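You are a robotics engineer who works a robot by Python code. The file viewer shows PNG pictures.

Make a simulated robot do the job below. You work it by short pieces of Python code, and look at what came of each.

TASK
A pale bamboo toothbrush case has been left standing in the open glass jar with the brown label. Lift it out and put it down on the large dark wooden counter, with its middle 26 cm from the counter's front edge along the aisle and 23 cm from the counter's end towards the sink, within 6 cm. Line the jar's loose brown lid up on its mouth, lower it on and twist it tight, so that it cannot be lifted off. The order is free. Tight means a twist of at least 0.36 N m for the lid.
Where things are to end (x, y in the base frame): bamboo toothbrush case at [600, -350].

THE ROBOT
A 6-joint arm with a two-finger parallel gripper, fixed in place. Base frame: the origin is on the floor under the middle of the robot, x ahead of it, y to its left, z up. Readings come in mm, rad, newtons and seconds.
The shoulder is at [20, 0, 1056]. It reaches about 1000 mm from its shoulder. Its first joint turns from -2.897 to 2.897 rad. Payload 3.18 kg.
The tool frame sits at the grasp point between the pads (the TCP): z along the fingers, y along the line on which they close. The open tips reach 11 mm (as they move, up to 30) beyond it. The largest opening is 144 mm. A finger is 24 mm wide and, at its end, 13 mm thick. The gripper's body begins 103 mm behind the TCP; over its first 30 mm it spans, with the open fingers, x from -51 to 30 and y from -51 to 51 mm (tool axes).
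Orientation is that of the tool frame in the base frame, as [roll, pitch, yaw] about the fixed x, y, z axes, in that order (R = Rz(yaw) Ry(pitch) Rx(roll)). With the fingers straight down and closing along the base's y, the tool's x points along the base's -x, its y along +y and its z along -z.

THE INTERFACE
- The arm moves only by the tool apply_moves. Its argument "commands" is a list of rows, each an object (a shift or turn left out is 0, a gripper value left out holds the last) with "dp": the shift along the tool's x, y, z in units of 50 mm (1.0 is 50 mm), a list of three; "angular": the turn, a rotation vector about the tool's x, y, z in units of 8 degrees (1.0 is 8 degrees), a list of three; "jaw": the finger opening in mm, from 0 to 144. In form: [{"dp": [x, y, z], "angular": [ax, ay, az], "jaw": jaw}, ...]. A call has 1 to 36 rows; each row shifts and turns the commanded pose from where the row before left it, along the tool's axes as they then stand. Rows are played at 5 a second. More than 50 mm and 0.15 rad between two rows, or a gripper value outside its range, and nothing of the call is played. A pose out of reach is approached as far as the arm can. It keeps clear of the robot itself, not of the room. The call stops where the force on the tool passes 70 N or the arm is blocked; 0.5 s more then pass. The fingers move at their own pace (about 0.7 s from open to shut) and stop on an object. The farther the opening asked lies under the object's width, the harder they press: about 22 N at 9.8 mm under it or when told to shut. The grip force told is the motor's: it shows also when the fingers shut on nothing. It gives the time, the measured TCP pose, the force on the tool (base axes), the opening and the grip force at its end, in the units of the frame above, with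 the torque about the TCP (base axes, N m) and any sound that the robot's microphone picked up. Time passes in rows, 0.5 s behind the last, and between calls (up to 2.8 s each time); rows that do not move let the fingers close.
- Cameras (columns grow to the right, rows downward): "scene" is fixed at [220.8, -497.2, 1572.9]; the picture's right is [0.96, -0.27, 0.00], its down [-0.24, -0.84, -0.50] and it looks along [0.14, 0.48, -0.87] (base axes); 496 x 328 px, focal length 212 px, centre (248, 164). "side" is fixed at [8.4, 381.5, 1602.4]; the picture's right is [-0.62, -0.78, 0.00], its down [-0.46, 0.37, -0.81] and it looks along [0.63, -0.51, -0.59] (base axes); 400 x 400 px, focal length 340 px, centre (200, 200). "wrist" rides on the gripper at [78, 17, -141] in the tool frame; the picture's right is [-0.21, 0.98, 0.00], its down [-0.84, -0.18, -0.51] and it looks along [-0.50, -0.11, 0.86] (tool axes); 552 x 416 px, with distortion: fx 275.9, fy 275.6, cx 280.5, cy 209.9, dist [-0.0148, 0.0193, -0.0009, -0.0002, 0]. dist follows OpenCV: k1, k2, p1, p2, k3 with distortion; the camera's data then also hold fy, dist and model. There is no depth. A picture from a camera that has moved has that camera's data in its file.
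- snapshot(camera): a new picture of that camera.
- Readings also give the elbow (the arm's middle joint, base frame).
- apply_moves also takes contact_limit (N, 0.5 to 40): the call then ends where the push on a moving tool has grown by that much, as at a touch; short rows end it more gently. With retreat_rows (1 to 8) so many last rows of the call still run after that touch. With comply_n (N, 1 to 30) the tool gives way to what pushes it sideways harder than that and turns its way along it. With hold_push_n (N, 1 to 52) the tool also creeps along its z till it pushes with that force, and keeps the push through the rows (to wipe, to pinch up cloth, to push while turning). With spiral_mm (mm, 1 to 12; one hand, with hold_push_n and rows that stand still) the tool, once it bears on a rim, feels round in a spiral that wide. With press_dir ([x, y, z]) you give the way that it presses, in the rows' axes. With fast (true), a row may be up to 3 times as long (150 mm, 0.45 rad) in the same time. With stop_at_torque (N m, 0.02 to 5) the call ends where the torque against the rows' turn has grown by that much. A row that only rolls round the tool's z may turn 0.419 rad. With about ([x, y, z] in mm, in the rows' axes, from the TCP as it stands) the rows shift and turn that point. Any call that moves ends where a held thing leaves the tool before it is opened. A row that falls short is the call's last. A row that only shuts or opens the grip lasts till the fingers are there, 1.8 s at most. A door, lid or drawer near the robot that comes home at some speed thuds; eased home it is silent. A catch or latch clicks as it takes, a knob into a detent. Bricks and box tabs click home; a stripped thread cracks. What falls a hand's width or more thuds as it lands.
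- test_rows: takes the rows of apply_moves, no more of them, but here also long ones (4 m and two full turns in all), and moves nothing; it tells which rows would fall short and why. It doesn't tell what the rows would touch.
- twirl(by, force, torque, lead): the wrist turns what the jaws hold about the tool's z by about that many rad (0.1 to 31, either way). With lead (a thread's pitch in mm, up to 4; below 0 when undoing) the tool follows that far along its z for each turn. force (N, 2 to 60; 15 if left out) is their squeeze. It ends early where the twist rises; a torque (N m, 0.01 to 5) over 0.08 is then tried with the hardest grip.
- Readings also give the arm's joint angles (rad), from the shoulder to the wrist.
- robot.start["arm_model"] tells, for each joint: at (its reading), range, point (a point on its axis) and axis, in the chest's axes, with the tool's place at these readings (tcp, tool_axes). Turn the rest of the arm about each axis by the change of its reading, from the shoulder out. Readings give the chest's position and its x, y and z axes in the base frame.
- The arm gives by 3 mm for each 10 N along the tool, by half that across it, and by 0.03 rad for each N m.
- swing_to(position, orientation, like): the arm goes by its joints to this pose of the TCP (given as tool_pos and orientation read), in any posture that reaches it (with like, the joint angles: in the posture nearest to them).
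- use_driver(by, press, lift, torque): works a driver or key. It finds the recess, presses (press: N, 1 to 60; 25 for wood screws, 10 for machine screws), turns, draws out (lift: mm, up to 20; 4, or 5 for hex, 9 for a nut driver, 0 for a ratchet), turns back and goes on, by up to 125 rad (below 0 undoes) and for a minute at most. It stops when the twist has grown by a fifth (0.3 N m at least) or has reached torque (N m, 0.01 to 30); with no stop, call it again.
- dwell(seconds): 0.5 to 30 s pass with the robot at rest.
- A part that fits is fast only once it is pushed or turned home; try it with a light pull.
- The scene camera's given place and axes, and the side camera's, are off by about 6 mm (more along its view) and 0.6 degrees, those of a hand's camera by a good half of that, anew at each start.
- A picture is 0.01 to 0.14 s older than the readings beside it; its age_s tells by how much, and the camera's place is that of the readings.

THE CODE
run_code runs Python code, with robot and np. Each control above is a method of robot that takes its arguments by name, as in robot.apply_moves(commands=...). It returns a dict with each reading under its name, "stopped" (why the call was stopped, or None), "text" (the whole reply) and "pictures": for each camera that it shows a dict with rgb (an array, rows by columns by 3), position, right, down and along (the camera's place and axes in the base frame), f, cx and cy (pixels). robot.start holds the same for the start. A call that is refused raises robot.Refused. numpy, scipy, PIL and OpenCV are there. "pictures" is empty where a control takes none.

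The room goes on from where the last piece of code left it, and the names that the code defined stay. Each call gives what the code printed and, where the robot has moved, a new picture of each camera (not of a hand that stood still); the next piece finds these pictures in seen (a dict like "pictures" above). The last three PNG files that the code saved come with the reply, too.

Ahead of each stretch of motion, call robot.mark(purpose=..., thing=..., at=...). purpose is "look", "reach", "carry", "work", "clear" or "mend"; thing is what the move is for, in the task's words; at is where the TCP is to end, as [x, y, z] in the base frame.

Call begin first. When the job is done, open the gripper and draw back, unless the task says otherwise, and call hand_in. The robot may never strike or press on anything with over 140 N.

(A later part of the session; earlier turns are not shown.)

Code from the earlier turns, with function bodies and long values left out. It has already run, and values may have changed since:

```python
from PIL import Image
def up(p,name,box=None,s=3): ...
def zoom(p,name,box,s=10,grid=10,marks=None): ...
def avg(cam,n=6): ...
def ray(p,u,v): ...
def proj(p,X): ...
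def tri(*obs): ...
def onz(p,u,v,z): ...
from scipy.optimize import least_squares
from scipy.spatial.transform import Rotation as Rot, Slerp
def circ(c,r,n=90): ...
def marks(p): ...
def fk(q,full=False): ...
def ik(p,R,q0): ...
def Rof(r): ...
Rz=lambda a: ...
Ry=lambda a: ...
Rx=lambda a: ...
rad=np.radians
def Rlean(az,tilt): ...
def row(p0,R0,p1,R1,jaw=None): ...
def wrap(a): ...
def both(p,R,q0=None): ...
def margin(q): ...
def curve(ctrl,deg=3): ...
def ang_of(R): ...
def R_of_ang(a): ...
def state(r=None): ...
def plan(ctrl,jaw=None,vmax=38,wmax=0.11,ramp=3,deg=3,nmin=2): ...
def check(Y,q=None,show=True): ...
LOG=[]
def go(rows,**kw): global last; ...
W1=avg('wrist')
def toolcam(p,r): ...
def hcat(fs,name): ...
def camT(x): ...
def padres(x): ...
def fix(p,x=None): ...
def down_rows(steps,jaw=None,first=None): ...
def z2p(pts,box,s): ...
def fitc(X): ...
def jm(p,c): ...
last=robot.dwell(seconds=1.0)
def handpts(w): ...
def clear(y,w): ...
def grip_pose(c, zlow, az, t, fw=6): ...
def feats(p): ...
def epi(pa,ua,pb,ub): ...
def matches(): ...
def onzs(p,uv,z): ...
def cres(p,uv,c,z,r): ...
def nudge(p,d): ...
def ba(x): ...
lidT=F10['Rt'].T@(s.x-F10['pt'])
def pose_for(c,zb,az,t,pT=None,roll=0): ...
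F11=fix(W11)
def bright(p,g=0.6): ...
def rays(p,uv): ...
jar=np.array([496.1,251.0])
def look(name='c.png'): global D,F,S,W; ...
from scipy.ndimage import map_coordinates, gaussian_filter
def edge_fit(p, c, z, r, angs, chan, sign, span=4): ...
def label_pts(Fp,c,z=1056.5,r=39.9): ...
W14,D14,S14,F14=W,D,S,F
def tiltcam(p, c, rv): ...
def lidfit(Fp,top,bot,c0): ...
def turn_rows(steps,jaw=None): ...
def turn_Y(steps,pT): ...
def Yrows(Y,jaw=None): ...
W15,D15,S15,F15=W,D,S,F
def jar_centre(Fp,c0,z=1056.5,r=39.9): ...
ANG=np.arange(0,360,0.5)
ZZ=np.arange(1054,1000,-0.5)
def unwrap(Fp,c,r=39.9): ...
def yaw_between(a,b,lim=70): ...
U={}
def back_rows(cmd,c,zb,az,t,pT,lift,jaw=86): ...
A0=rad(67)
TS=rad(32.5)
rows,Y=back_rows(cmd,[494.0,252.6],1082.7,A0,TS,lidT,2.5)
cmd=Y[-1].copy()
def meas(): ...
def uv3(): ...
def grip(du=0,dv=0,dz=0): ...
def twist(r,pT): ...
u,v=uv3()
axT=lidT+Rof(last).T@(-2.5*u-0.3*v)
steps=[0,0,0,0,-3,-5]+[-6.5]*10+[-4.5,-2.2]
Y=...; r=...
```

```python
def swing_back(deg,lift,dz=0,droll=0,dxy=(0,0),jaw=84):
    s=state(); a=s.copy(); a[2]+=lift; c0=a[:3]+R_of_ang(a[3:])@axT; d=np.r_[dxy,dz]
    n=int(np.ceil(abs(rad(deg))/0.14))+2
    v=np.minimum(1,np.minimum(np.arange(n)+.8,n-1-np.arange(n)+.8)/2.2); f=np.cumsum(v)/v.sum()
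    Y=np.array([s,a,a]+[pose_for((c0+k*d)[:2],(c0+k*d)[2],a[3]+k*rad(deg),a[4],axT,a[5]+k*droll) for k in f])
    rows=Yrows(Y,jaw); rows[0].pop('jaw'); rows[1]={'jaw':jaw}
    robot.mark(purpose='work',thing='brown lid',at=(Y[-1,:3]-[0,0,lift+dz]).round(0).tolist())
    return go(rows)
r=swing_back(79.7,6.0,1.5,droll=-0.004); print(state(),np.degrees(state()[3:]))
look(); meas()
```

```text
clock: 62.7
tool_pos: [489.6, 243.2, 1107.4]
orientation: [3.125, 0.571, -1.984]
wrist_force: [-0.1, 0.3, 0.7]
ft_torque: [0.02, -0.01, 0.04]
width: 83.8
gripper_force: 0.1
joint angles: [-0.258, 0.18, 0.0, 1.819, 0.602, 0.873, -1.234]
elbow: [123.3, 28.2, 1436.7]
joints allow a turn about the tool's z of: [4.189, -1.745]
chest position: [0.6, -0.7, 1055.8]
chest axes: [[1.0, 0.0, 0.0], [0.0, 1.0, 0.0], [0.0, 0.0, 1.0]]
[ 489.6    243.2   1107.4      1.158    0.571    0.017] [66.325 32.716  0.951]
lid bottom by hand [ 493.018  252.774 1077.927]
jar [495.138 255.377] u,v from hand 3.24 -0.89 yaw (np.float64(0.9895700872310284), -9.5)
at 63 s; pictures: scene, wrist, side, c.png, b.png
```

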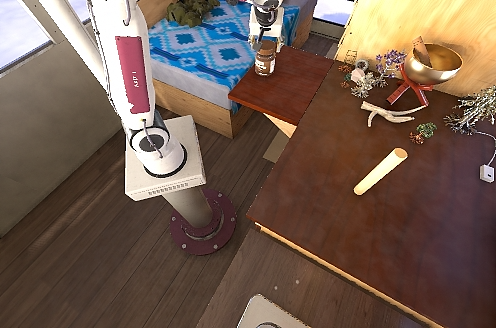

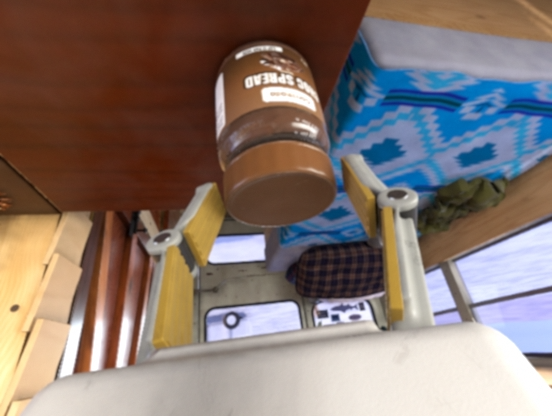

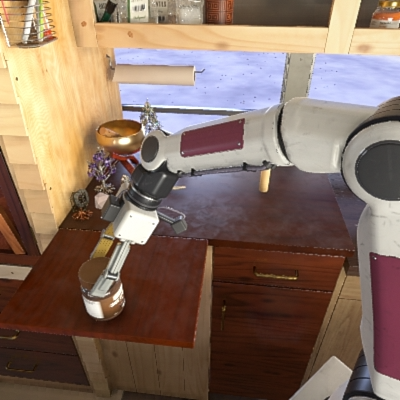

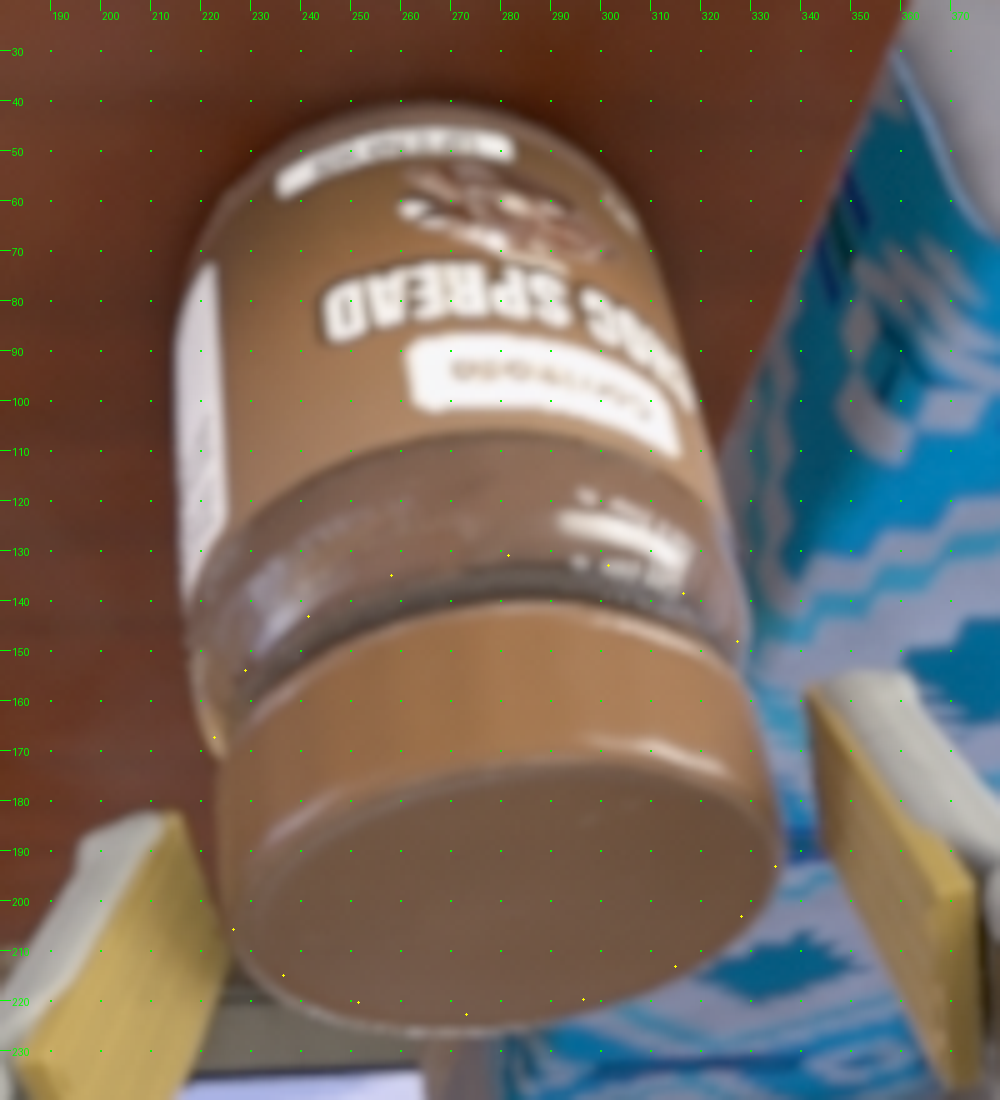

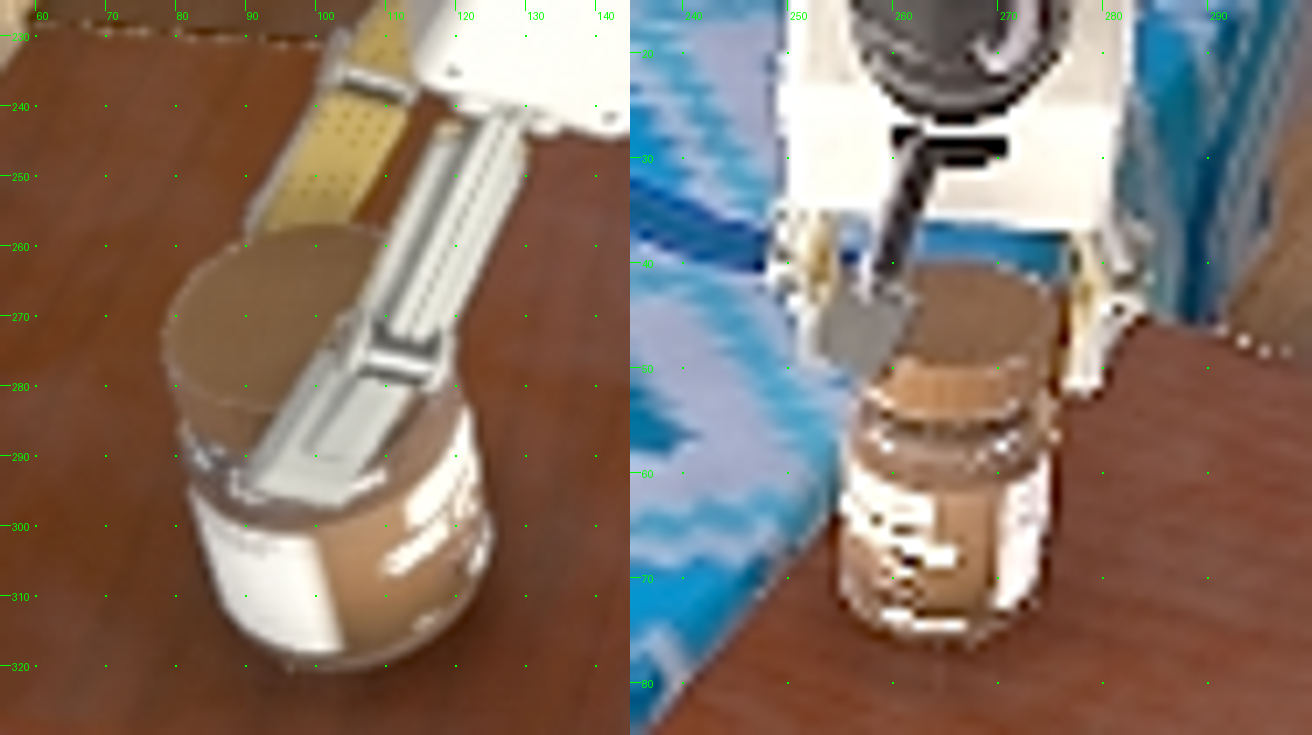

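```python
# reconstruct the commanded orientation and keep track of it from here on
Rc=R_of_ang([A0,TS,0]); Rc=Rc@Rot.from_rotvec(Rof(LOG[-3]).T@[0,0,1.]*rad(-79.7)).as_matrix()
a=ang_of(Rof(LOG[-2])); Rc=Rc@R_of_ang(a).T@R_of_ang([a[0]+rad(79.7),a[1],a[2]-0.004]); print('cmd',np.array(ang_of(Rc)),state()[3:])
def grip(du=0,dv=0,dz=0):
    global Rc
    u,v=uv3(); a=ang_of(Rc); R1=R_of_ang([a[0],TS,-0.002]); d=du*u+dv*v+[0,0,dz]+Rc@axT-R1@axT
    rows=[row(np.zeros(3),Rc,d,R1,80)] if np.linalg.norm(d)>0.3 else []
    if rows: Rc=R1
    return go(rows+[{'jaw':58},{}])
def stroke(steps,push,tq):
    global Rc
    up=Rc.T@[0,0,1.]; Y=turn_Y(steps,axT)
    robot.mark(purpose='work',thing='brown lid',at=Y[-1,:3].round(0).tolist())
    r=go([{'angular':(up*d/8).tolist()} for d in steps],about=axT.tolist(),hold_push_n=push,press_dir=(-up).tolist(),stop_at_torque=tq)
    Rc=Rz(rad(sum(steps)))@Rc if not r['stopped'] else Rz(state()[3]-ang_of(Rc)[0])@Rc
    print(state(),np.degrees(state()[3:]),'twist',twist(r,axT)); return r
r=grip(0,0,3.0)
if 69<r['width']<75:
    r=stroke(steps,24,0.25); look(); meas()
```

```text
cmd [1.158 0.575 0.018] [1.158 0.571 0.017]
clock: 63.5
tool_pos: [488.9, 243.6, 1109.9]
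orientation: [3.141, 0.565, -1.986]
wrist_force: [-0.4, -0.6, -0.1]
mean force: [-0.34, 0.17, -0.02]
ft_torque: [0.08, 0.12, 0.01]
width: 72.7
gripper_force: 21.6
joint angles: [-0.267, 0.169, 0.0, 1.82, 0.583, 0.86, -1.211]
elbow: [122.9, 26.7, 1437.6]
joints allow a turn about the tool's z of: [4.189, -1.745]
chest position: [0.6, -0.7, 1055.8]
chest axes: [[1.0, 0.0, 0.0], [0.0, 1.0, 0.0], [0.0, 0.0, 1.0]]
clock: 68.0
tool_pos: [484.2, 254.4, 1108.0]
orientation: [-3.141, 0.582, 2.911]
wrist_force: [-4.3, 0.0, 24.5]
ft_torque: [-0.02, -0.1, 0.07]
width: 72.7
gripper_force: 21.9
joint angles: [-0.728, 0.185, 0.0, 1.815, -0.62, 0.883, 1.297]
elbow: [101.7, 73.9, 1433.6]
joints allow a turn about the tool's z of: [1.571, -4.189]
chest position: [0.2, -0.9, 1055.8]
chest axes: [[1.0, 0.0, 0.0004], [0.0, 1.0, 0.0002], [-0.0004, -0.0002, 1.0]]
[ 484.2    254.4   1108.      -0.231    0.582   -0.001] [-13.212  33.346  -0.034] twist [ 0.027 -0.031  0.078]
lid bottom by hand [ 494.251  252.781 1079.205]
jar [497.73  251.171] u,v from hand 3.76 -0.77 yaw (np.float64(0.9779480393171396), -11.0)
at 68 s; pictures: scene, wrist, side, c.png, b.png
```

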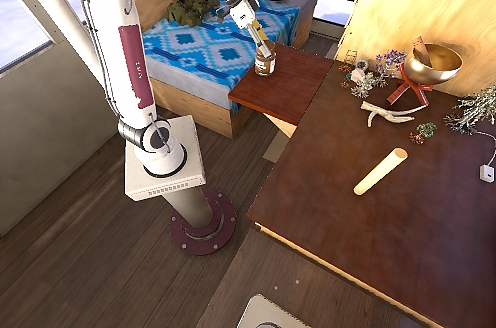

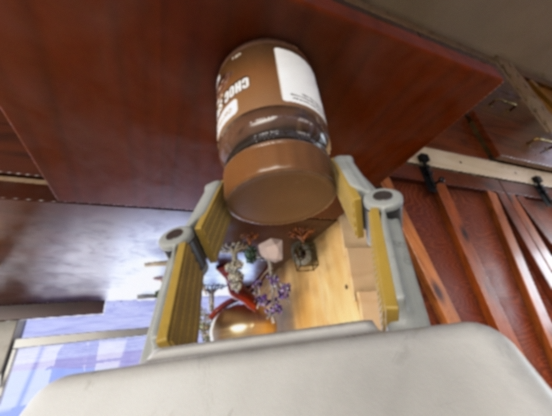

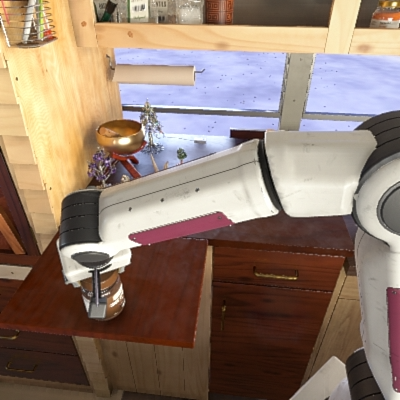

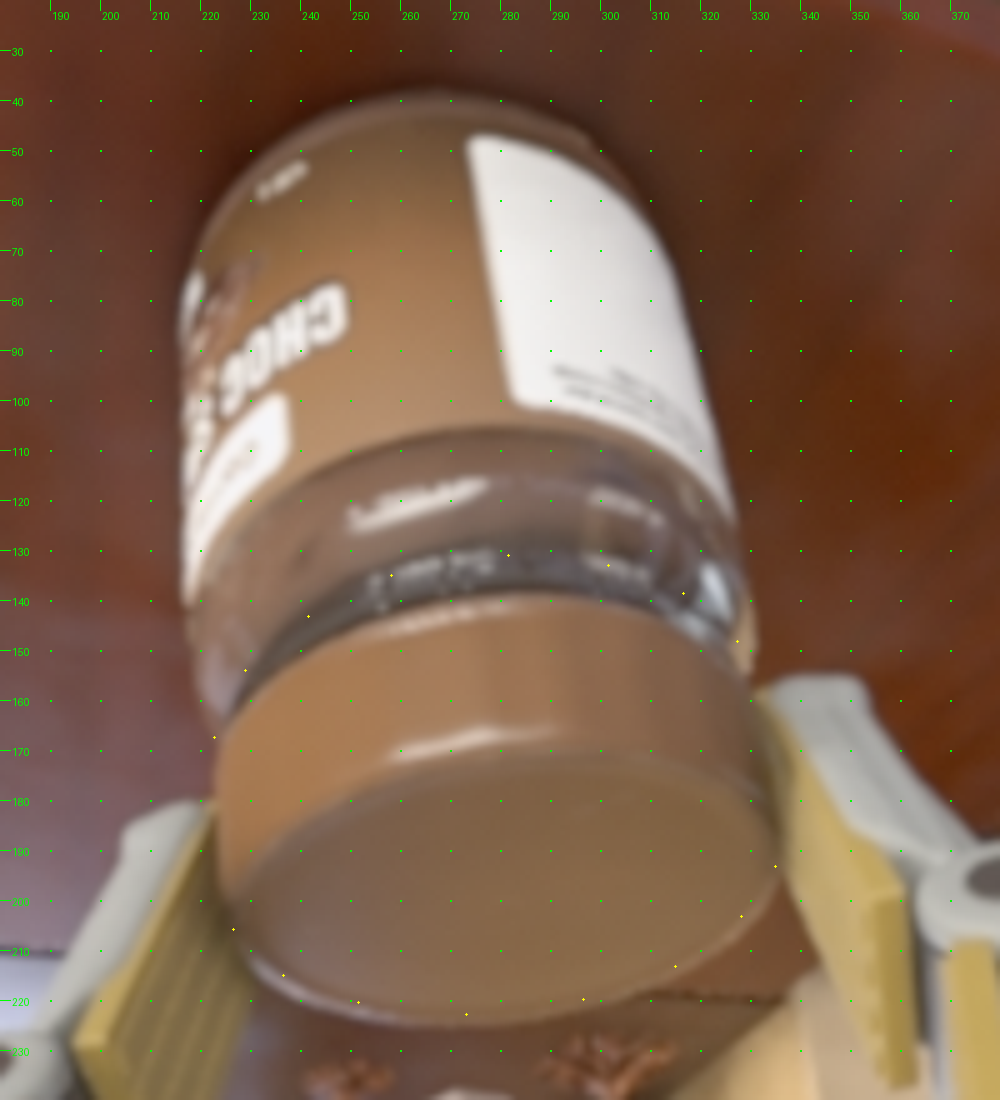

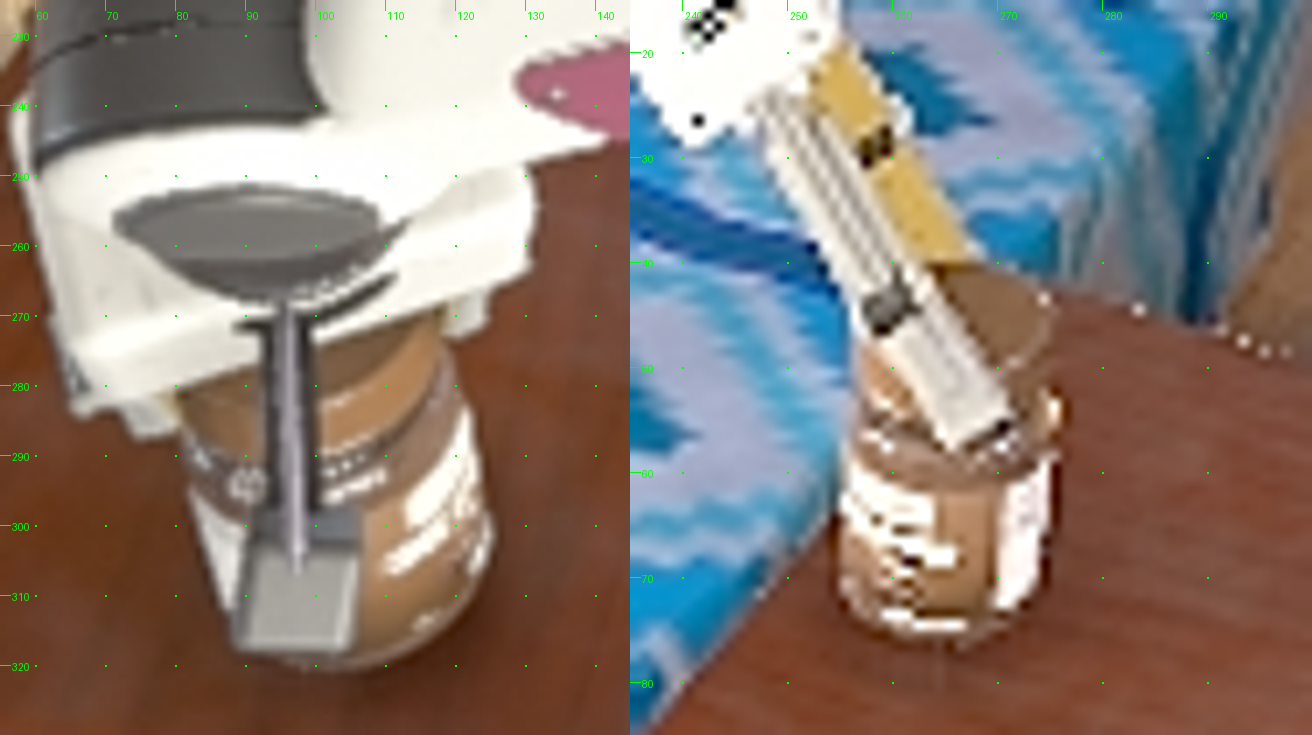

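```python
def swing_back(deg,lift,dz=0,dxy=(0,0),jaw=84):
    global Rc
    s=np.r_[state()[:3],ang_of(Rc)]; a=s.copy(); a[2]+=lift; c0=a[:3]+Rc@axT; d=np.r_[dxy,dz]
    n=int(np.ceil(abs(rad(deg))/0.14))+2
    v=np.minimum(1,np.minimum(np.arange(n)+.8,n-1-np.arange(n)+.8)/2.2); f=np.cumsum(v)/v.sum()
    Y=np.array([s,a,a]+[pose_for((c0+k*d)[:2],(c0+k*d)[2],a[3]+k*rad(deg),a[4],axT,a[5]) for k in f])
    rows=Yrows(Y,jaw); rows[0].pop('jaw'); rows[1]={'jaw':jaw}; Rc=R_of_ang(Y[-1,3:])
    robot.mark(purpose='work',thing='brown lid',at=(Y[-1,:3]-[0,0,lift+dz]).round(0).tolist())
    return go(rows)
r=swing_back(80,10.0,2.5); print(state(),np.degrees(state()[3:]))
look(); meas()
```

```text
clock: 71.7
tool_pos: [489.5, 242.7, 1110.2]
orientation: [-3.14, 0.565, -1.978]
wrist_force: [0.6, 0.8, 0.1]
ft_torque: [0.01, 0.0, 0.0]
width: 83.4
gripper_force: 0.0
joint angles: [-0.267, 0.171, 0.0, 1.824, 0.583, 0.859, -1.218]
elbow: [123.7, 26.6, 1438.0]
joints allow a turn about the tool's z of: [4.189, -1.745]
chest position: [0.6, -0.7, 1055.8]
chest axes: [[1.0, 0.0, 0.0], [0.0, 1.0, 0.0], [0.0, 0.0, 1.0]]
[ 489.5    242.7   1110.2      1.164    0.565   -0.002] [66.669 32.372 -0.091]
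lid bottom by hand [ 491.781  251.676 1077.771]
jar [493.637 253.622] u,v from hand 2.52 -0.93 yaw (np.float64(0.9854500836981547), -10.0)
at 72 s; pictures: scene, wrist, side, c.png, b.png
```

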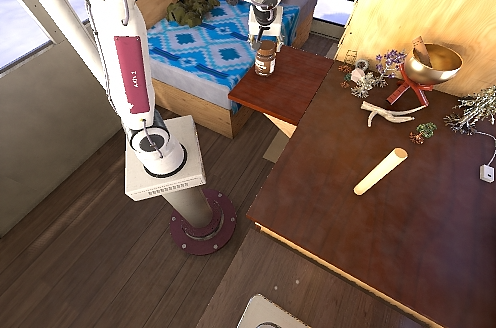

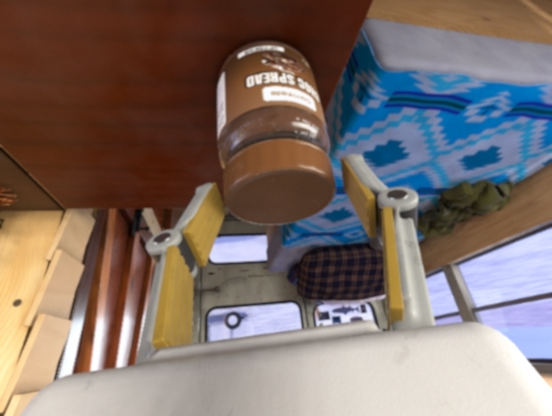

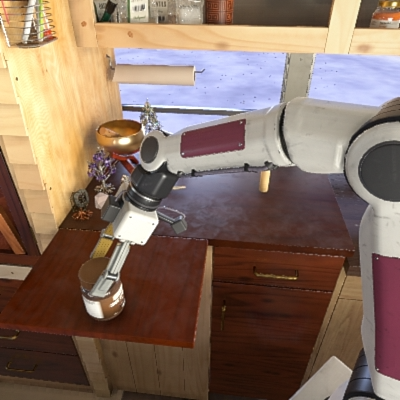

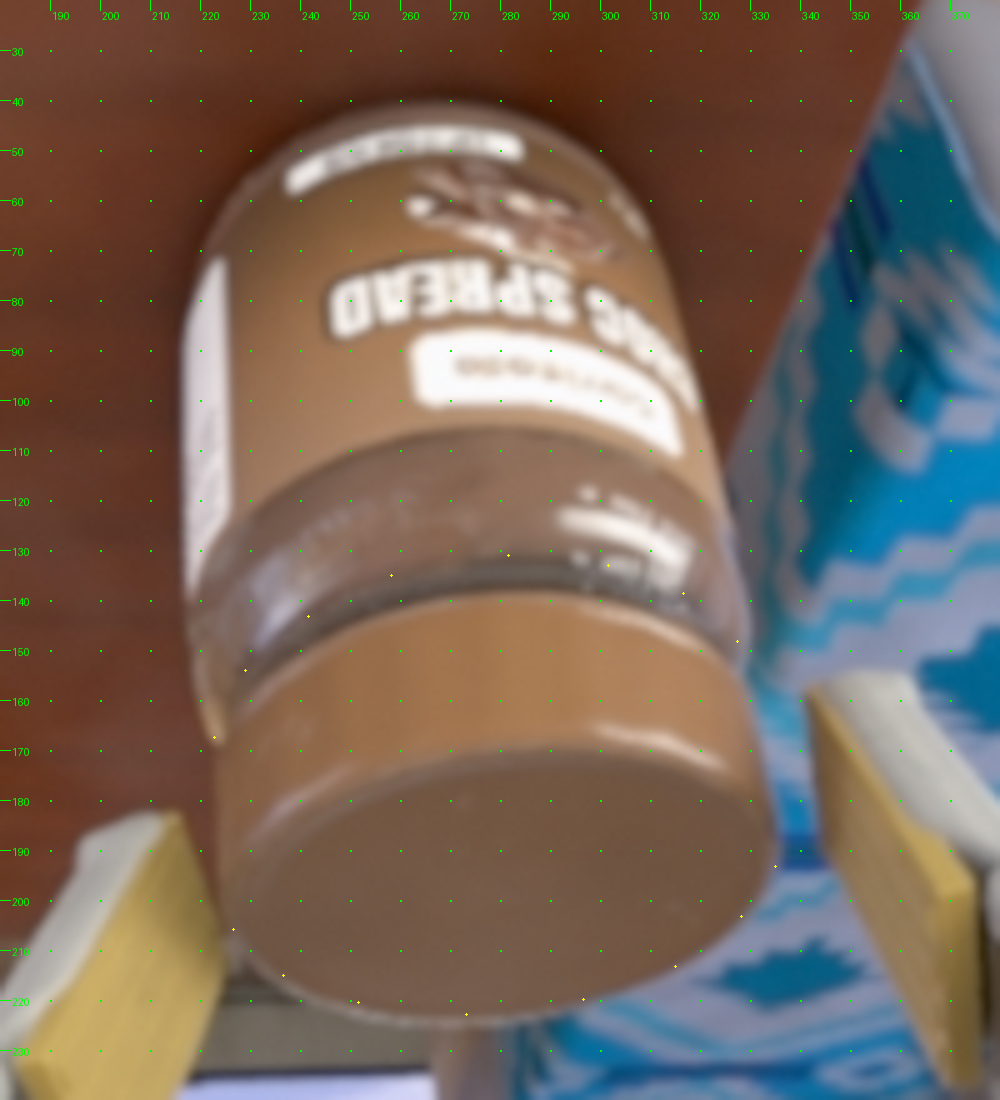

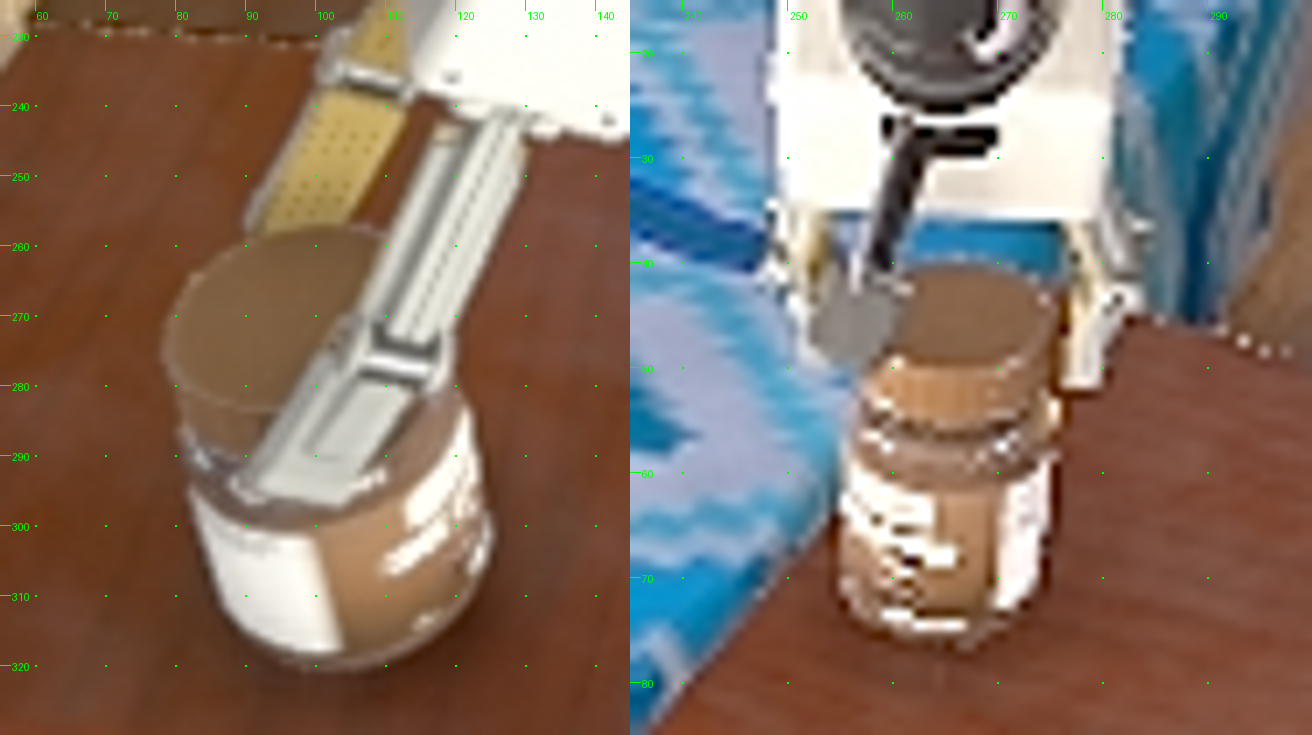

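```python
r=grip(0,0,1.0)
steps=[0,0,0,0,-2.5,-4]+[-5]*14+[-3.5]
if 69<r['width']<75:
    r=stroke(steps,28,0.25); look(); meas()
```

```text
clock: 72.9
tool_pos: [489.6, 242.8, 1111.1]
orientation: [-3.14, 0.565, -1.978]
wrist_force: [-0.5, -0.1, 0.0]
mean force: [-0.15, -0.75, 0.23]
ft_torque: [0.01, 0.04, 0.01]
width: 73.2
gripper_force: 21.7
joint angles: [-0.267, 0.171, 0.0, 1.82, 0.581, 0.86, -1.215]
elbow: [123.7, 26.6, 1438.0]
joints allow a turn about the tool's z of: [4.189, -1.745]
chest position: [0.6, -0.7, 1055.8]
chest axes: [[1.0, 0.0, 0.0], [0.0, 1.0, 0.0], [0.0, 0.0, 1.0]]
clock: 76.4
tool_pos: [485.4, 248.0, 1103.5]
orientation: [-3.137, 0.584, -2.646]
wrist_force: [-1.0, 0.1, 0.2]
ft_torque: [0.04, -0.02, -0.04]
width: 71.9
gripper_force: 21.8
joint angles: [-0.489, 0.066, 0.0, 1.983, 0.0, 0.508, -0.007]
elbow: [79.7, 28.5, 1444.8]
joints allow a turn about the tool's z of: [2.967, -2.967]
chest position: [0.6, -0.7, 1055.8]
chest axes: [[1.0, 0.0, 0.0], [0.0, 1.0, 0.0], [0.0, 0.0, 1.0]]
stopped in row 14: the torque grew by the amount asked; the commanded pose is now the measured one
[ 485.4    248.    1103.5      0.496    0.584   -0.005] [28.395 33.461 -0.263] twist [ 0.036 -0.049 -0.045]
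lid bottom by hand [ 495.44   253.992 1073.162]
jar [498.292 255.133] u,v from hand 3.05 -0.35 yaw (np.float64(0.9816204076338014), -13.0)
at 76 s; pictures: scene, wrist, side, c.png, b.png
```

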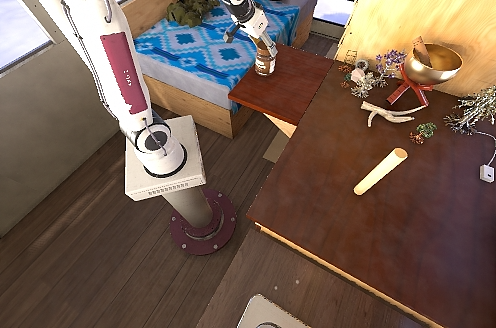

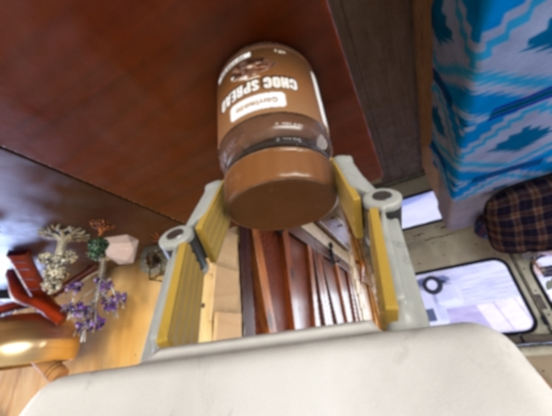

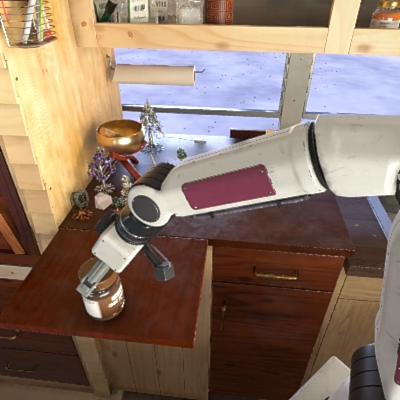

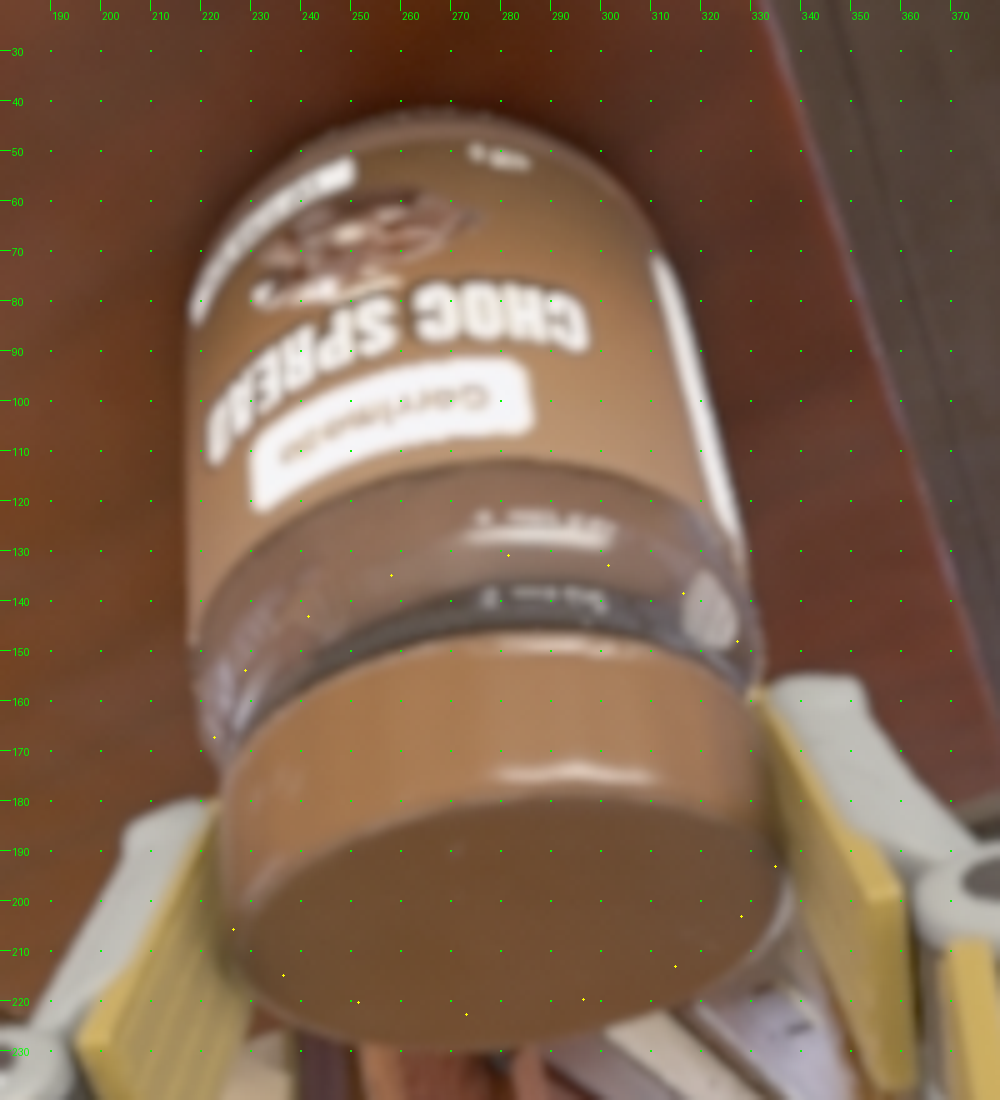

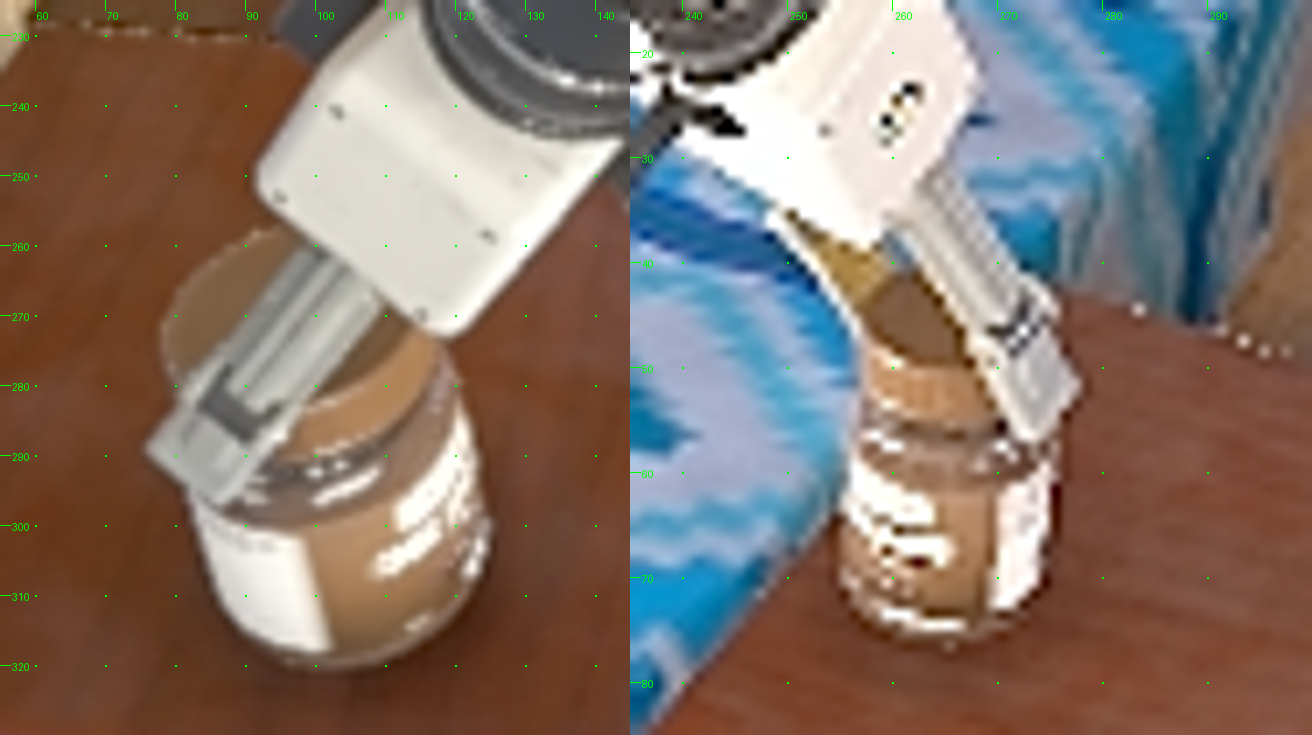

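```python
Rc=Rof(last)
s=np.r_[state()[:3],ang_of(Rc)]; c0=s[:3]+Rc@axT
f=np.array([.12,.38,.68,.9,1.]); fz=np.array([.4,.8,1,1,1])
Y=np.array([s]+[pose_for(c0[:2],c0[2]+kz*8.5,s[3]+k*rad(26),s[4]+k*(TS-s[4]),axT,s[5]+k*(-0.002-s[5])) for k,kz in zip(f,fz)])
robot.mark(purpose='work',thing='brown lid',at=Y[-1,:3].round(0).tolist())
r=go([{'jaw':84}]+Yrows(Y,84)); Rc=R_of_ang(Y[-1,3:]); print(state(),np.degrees(state()[3:]))
look(); meas()
```

```text
clock: 78.6
tool_pos: [489.0, 246.4, 1111.6]
orientation: [-3.137, 0.571, -2.188]
wrist_force: [1.2, 0.3, 0.4]
ft_torque: [0.0, 0.02, 0.03]
width: 84.5
gripper_force: 0.1
joint angles: [-0.323, 0.12, 0.0, 1.885, 0.499, 0.721, -0.941]
elbow: [97.8, 25.9, 1441.5]
joints allow a turn about the tool's z of: [3.84, -2.094]
chest position: [0.6, -0.7, 1055.8]
chest axes: [[1.0, 0.0, 0.0], [0.0, 1.0, 0.0], [0.0, 0.0, 1.0]]
[ 489.     246.4   1111.6      0.954    0.571   -0.005] [54.637 32.716 -0.263]
lid bottom by hand [ 495.993  254.97  1080.86 ]
jar [497.463 255.957] u,v from hand 1.65 -0.63 yaw (np.float64(0.9916586930942124), -13.0)
at 79 s; pictures: scene, wrist, side, c.png, b.png
```

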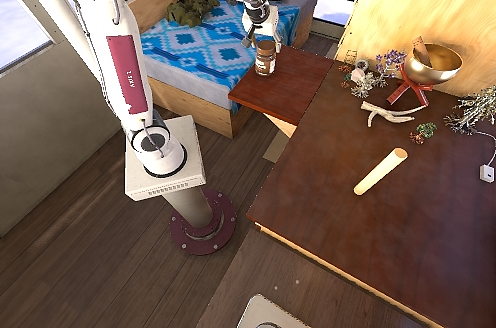

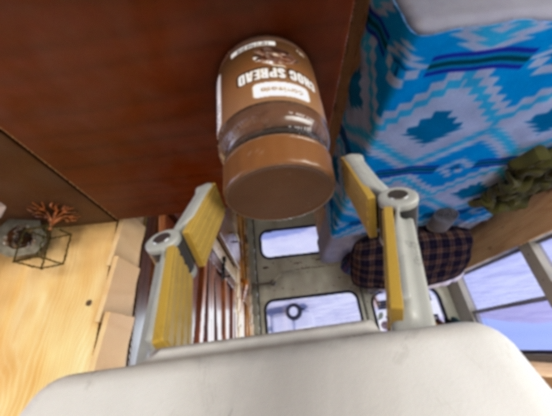

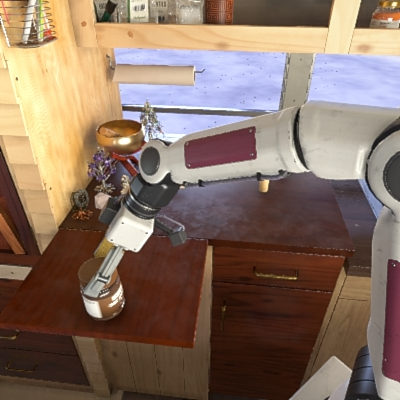

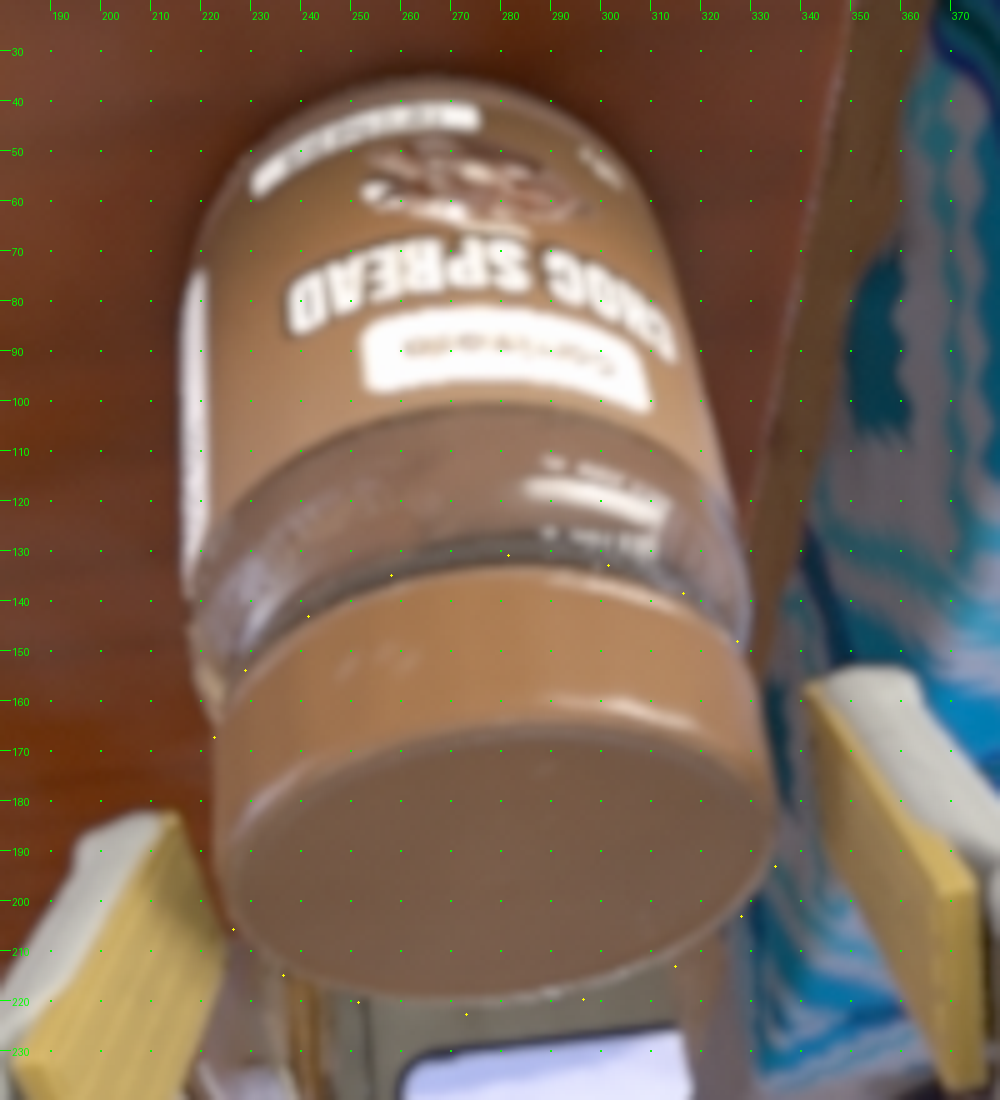

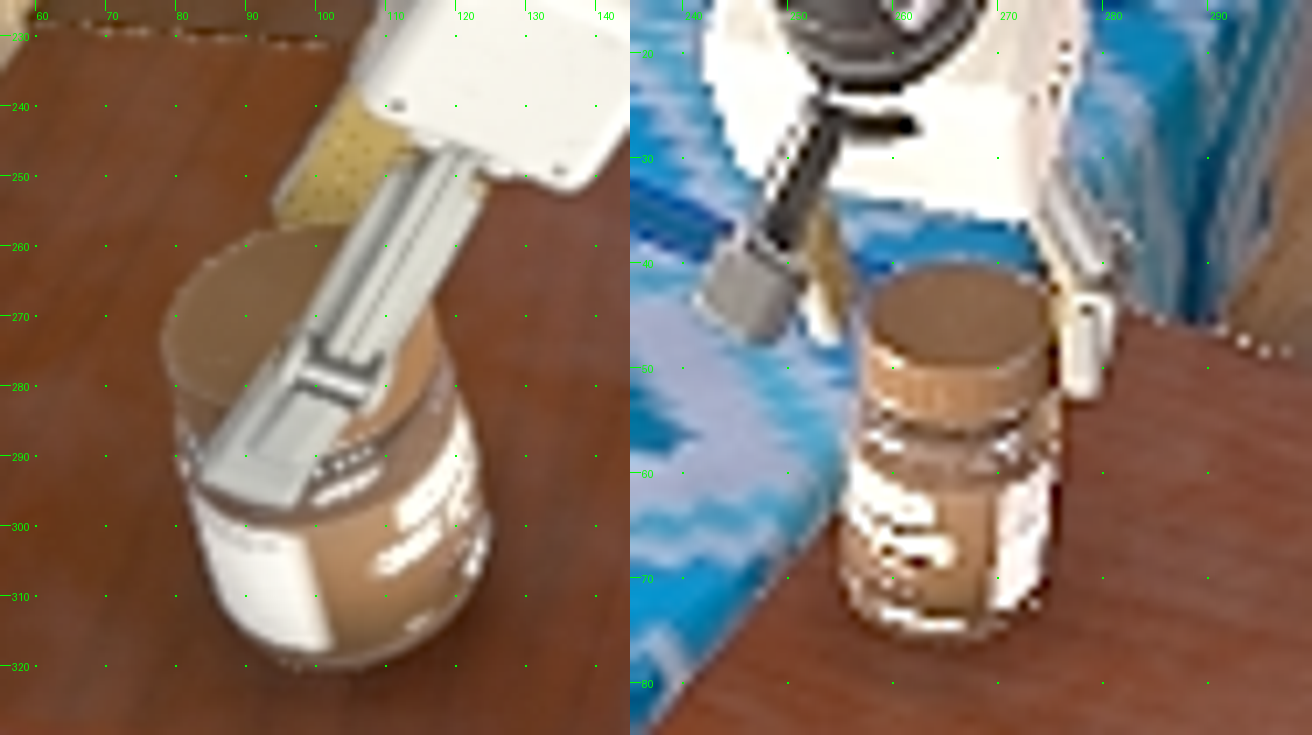

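```python
r=go([{'jaw':58},{}])
r=stroke([0,0,0,0,-2,-2,-2],21,0.6)
tz=twist(r,axT)[2]
if tz<0.15 and not r['stopped']:
    r=stroke([-2.5]+[-4.5]*12+[-3],21,0.2)
look(); meas()
```

```text
clock: 79.6
tool_pos: [489.0, 246.4, 1111.7]
orientation: [-3.137, 0.571, -2.188]
wrist_force: [0.2, 0.4, 0.4]
mean force: [-0.28, 0.04, 0.26]
ft_torque: [-0.06, -0.02, -0.01]
width: 72.7
gripper_force: 21.4
joint angles: [-0.323, 0.12, 0.0, 1.885, 0.499, 0.721, -0.941]
elbow: [97.8, 25.9, 1441.5]
joints allow a turn about the tool's z of: [3.84, -2.094]
chest position: [0.6, -0.7, 1055.8]
chest axes: [[1.0, 0.0, 0.0], [0.0, 1.0, 0.0], [0.0, 0.0, 1.0]]
clock: 82.0
tool_pos: [488.2, 246.3, 1111.2]
orientation: [-3.137, 0.584, -2.283]
wrist_force: [-0.9, -0.5, 21.6]
ft_torque: [0.12, -0.02, 0.33]
width: 72.7
gripper_force: 22.0
joint angles: [-0.351, 0.096, 0.0, 1.922, 0.452, 0.649, -0.803]
elbow: [94.6, 27.0, 1442.0]
joints allow a turn about the tool's z of: [3.665, -2.094]
chest position: [0.3, -0.9, 1055.8]
chest axes: [[1.0, 0.0, 0.0003], [0.0, 1.0, 0.0002], [-0.0003, -0.0002, 1.0]]
[ 488.2    246.3   1111.2      0.859    0.584   -0.005] [49.194 33.461 -0.263] twist [-0.002  0.074  0.327]
lid bottom by hand [ 495.387  254.083 1081.703]
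jar [497.341 255.453] u,v from hand 2.32 -0.58 yaw (np.float64(0.9908975275718046), -18.5)
at 82 s; pictures: scene, wrist, side, c.png, b.png
```

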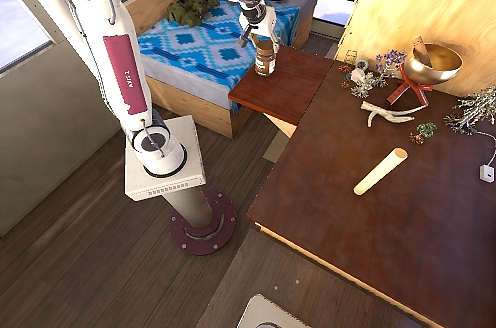

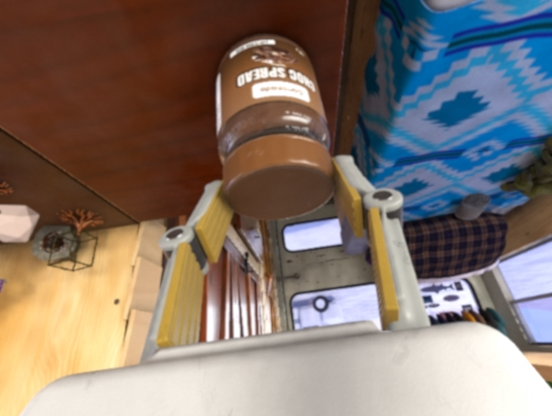

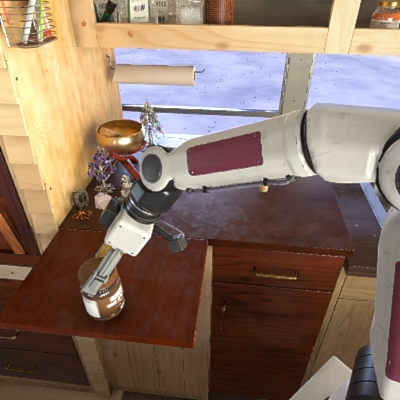

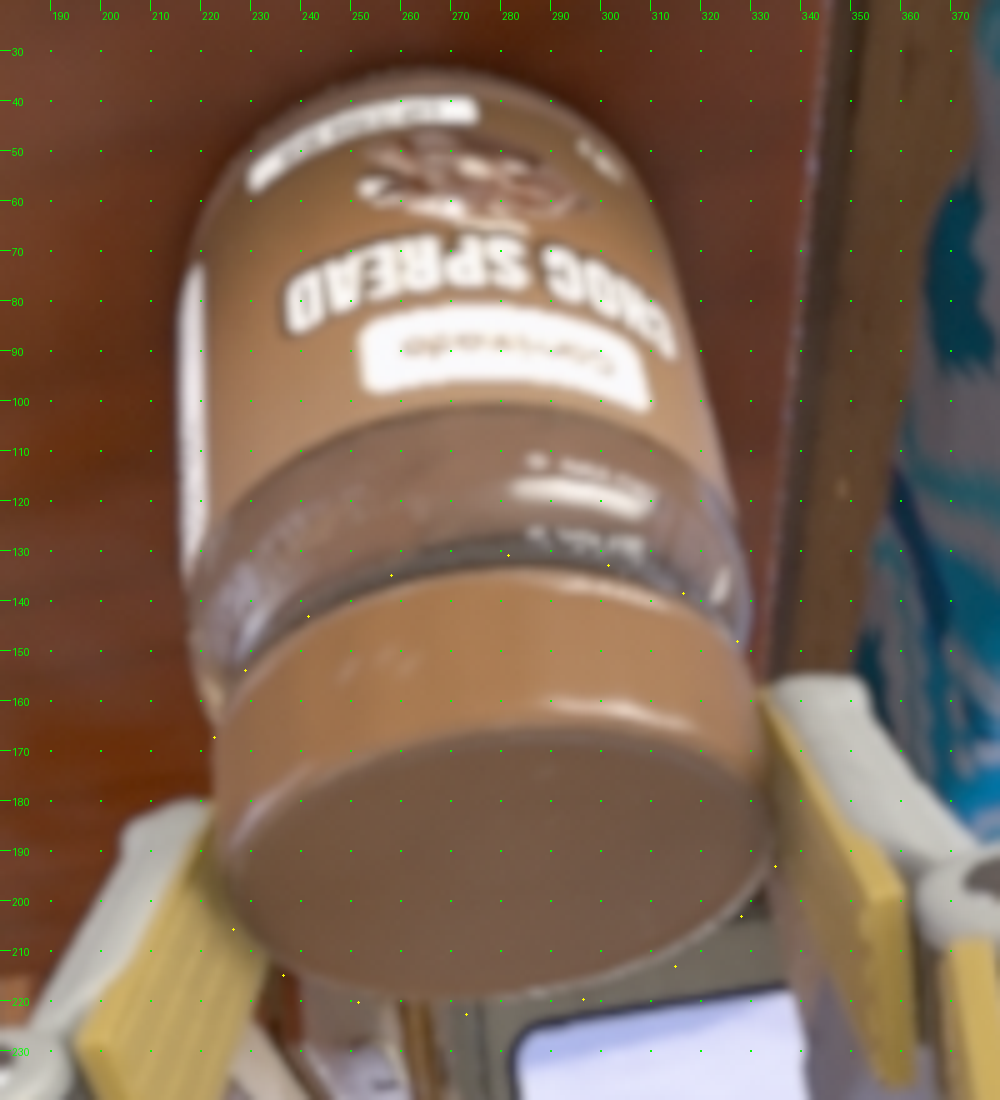

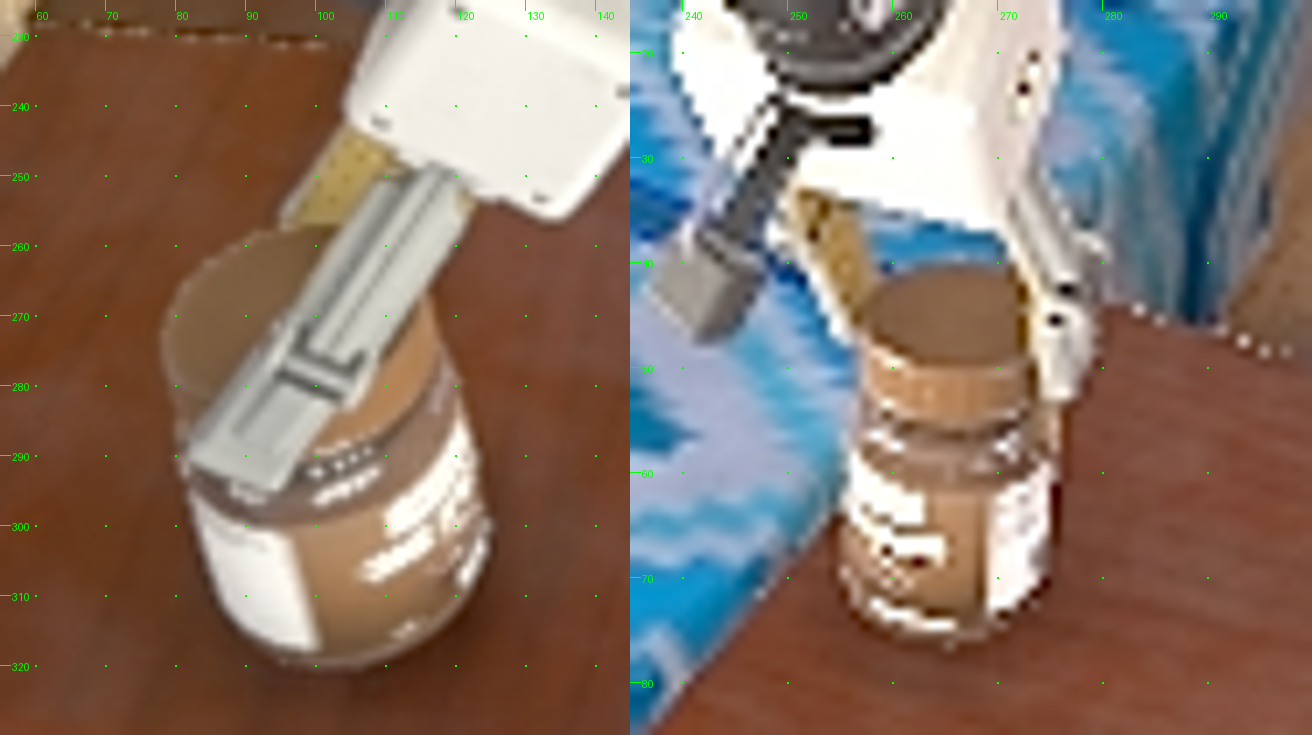

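```python
F20,W20,D20=F,W,D
def crow(d): return {'dp':(Rc.T@np.array(d,float)/50).tolist()}
robot.mark(purpose='work',thing='brown lid',at=(state()[:3]+[0,0,8]).round(0).tolist())
r=go([crow([0,0,z]) for z in(4,6,5,3.5)]+[{},{},{}]); print(state())
look()
```

```text
clock: 83.7
tool_pos: [488.4, 245.2, 1119.2]
orientation: [-3.138, 0.564, -2.292]
wrist_force: [0.2, 0.5, -6.2]
mean force: [0.14, -0.13, -6.25]
ft_torque: [-0.05, 0.05, 0.04]
width: 72.7
gripper_force: 21.5
joint angles: [-0.36, 0.094, 0.0, 1.888, 0.401, 0.688, -0.738]
elbow: [92.9, 26.6, 1444.1]
joints allow a turn about the tool's z of: [3.665, -2.269]
chest position: [0.7, -0.7, 1055.8]
chest axes: [[1.0, 0.0, -0.0001], [0.0, 1.0, 0.0], [0.0001, 0.0, 1.0]]
[ 488.4    245.2   1119.2      0.85     0.564   -0.004]
lid bottom by hand [ 495.585  254.225 1088.145]
at 84 s; pictures: scene, wrist, side, c.png, b.png
```

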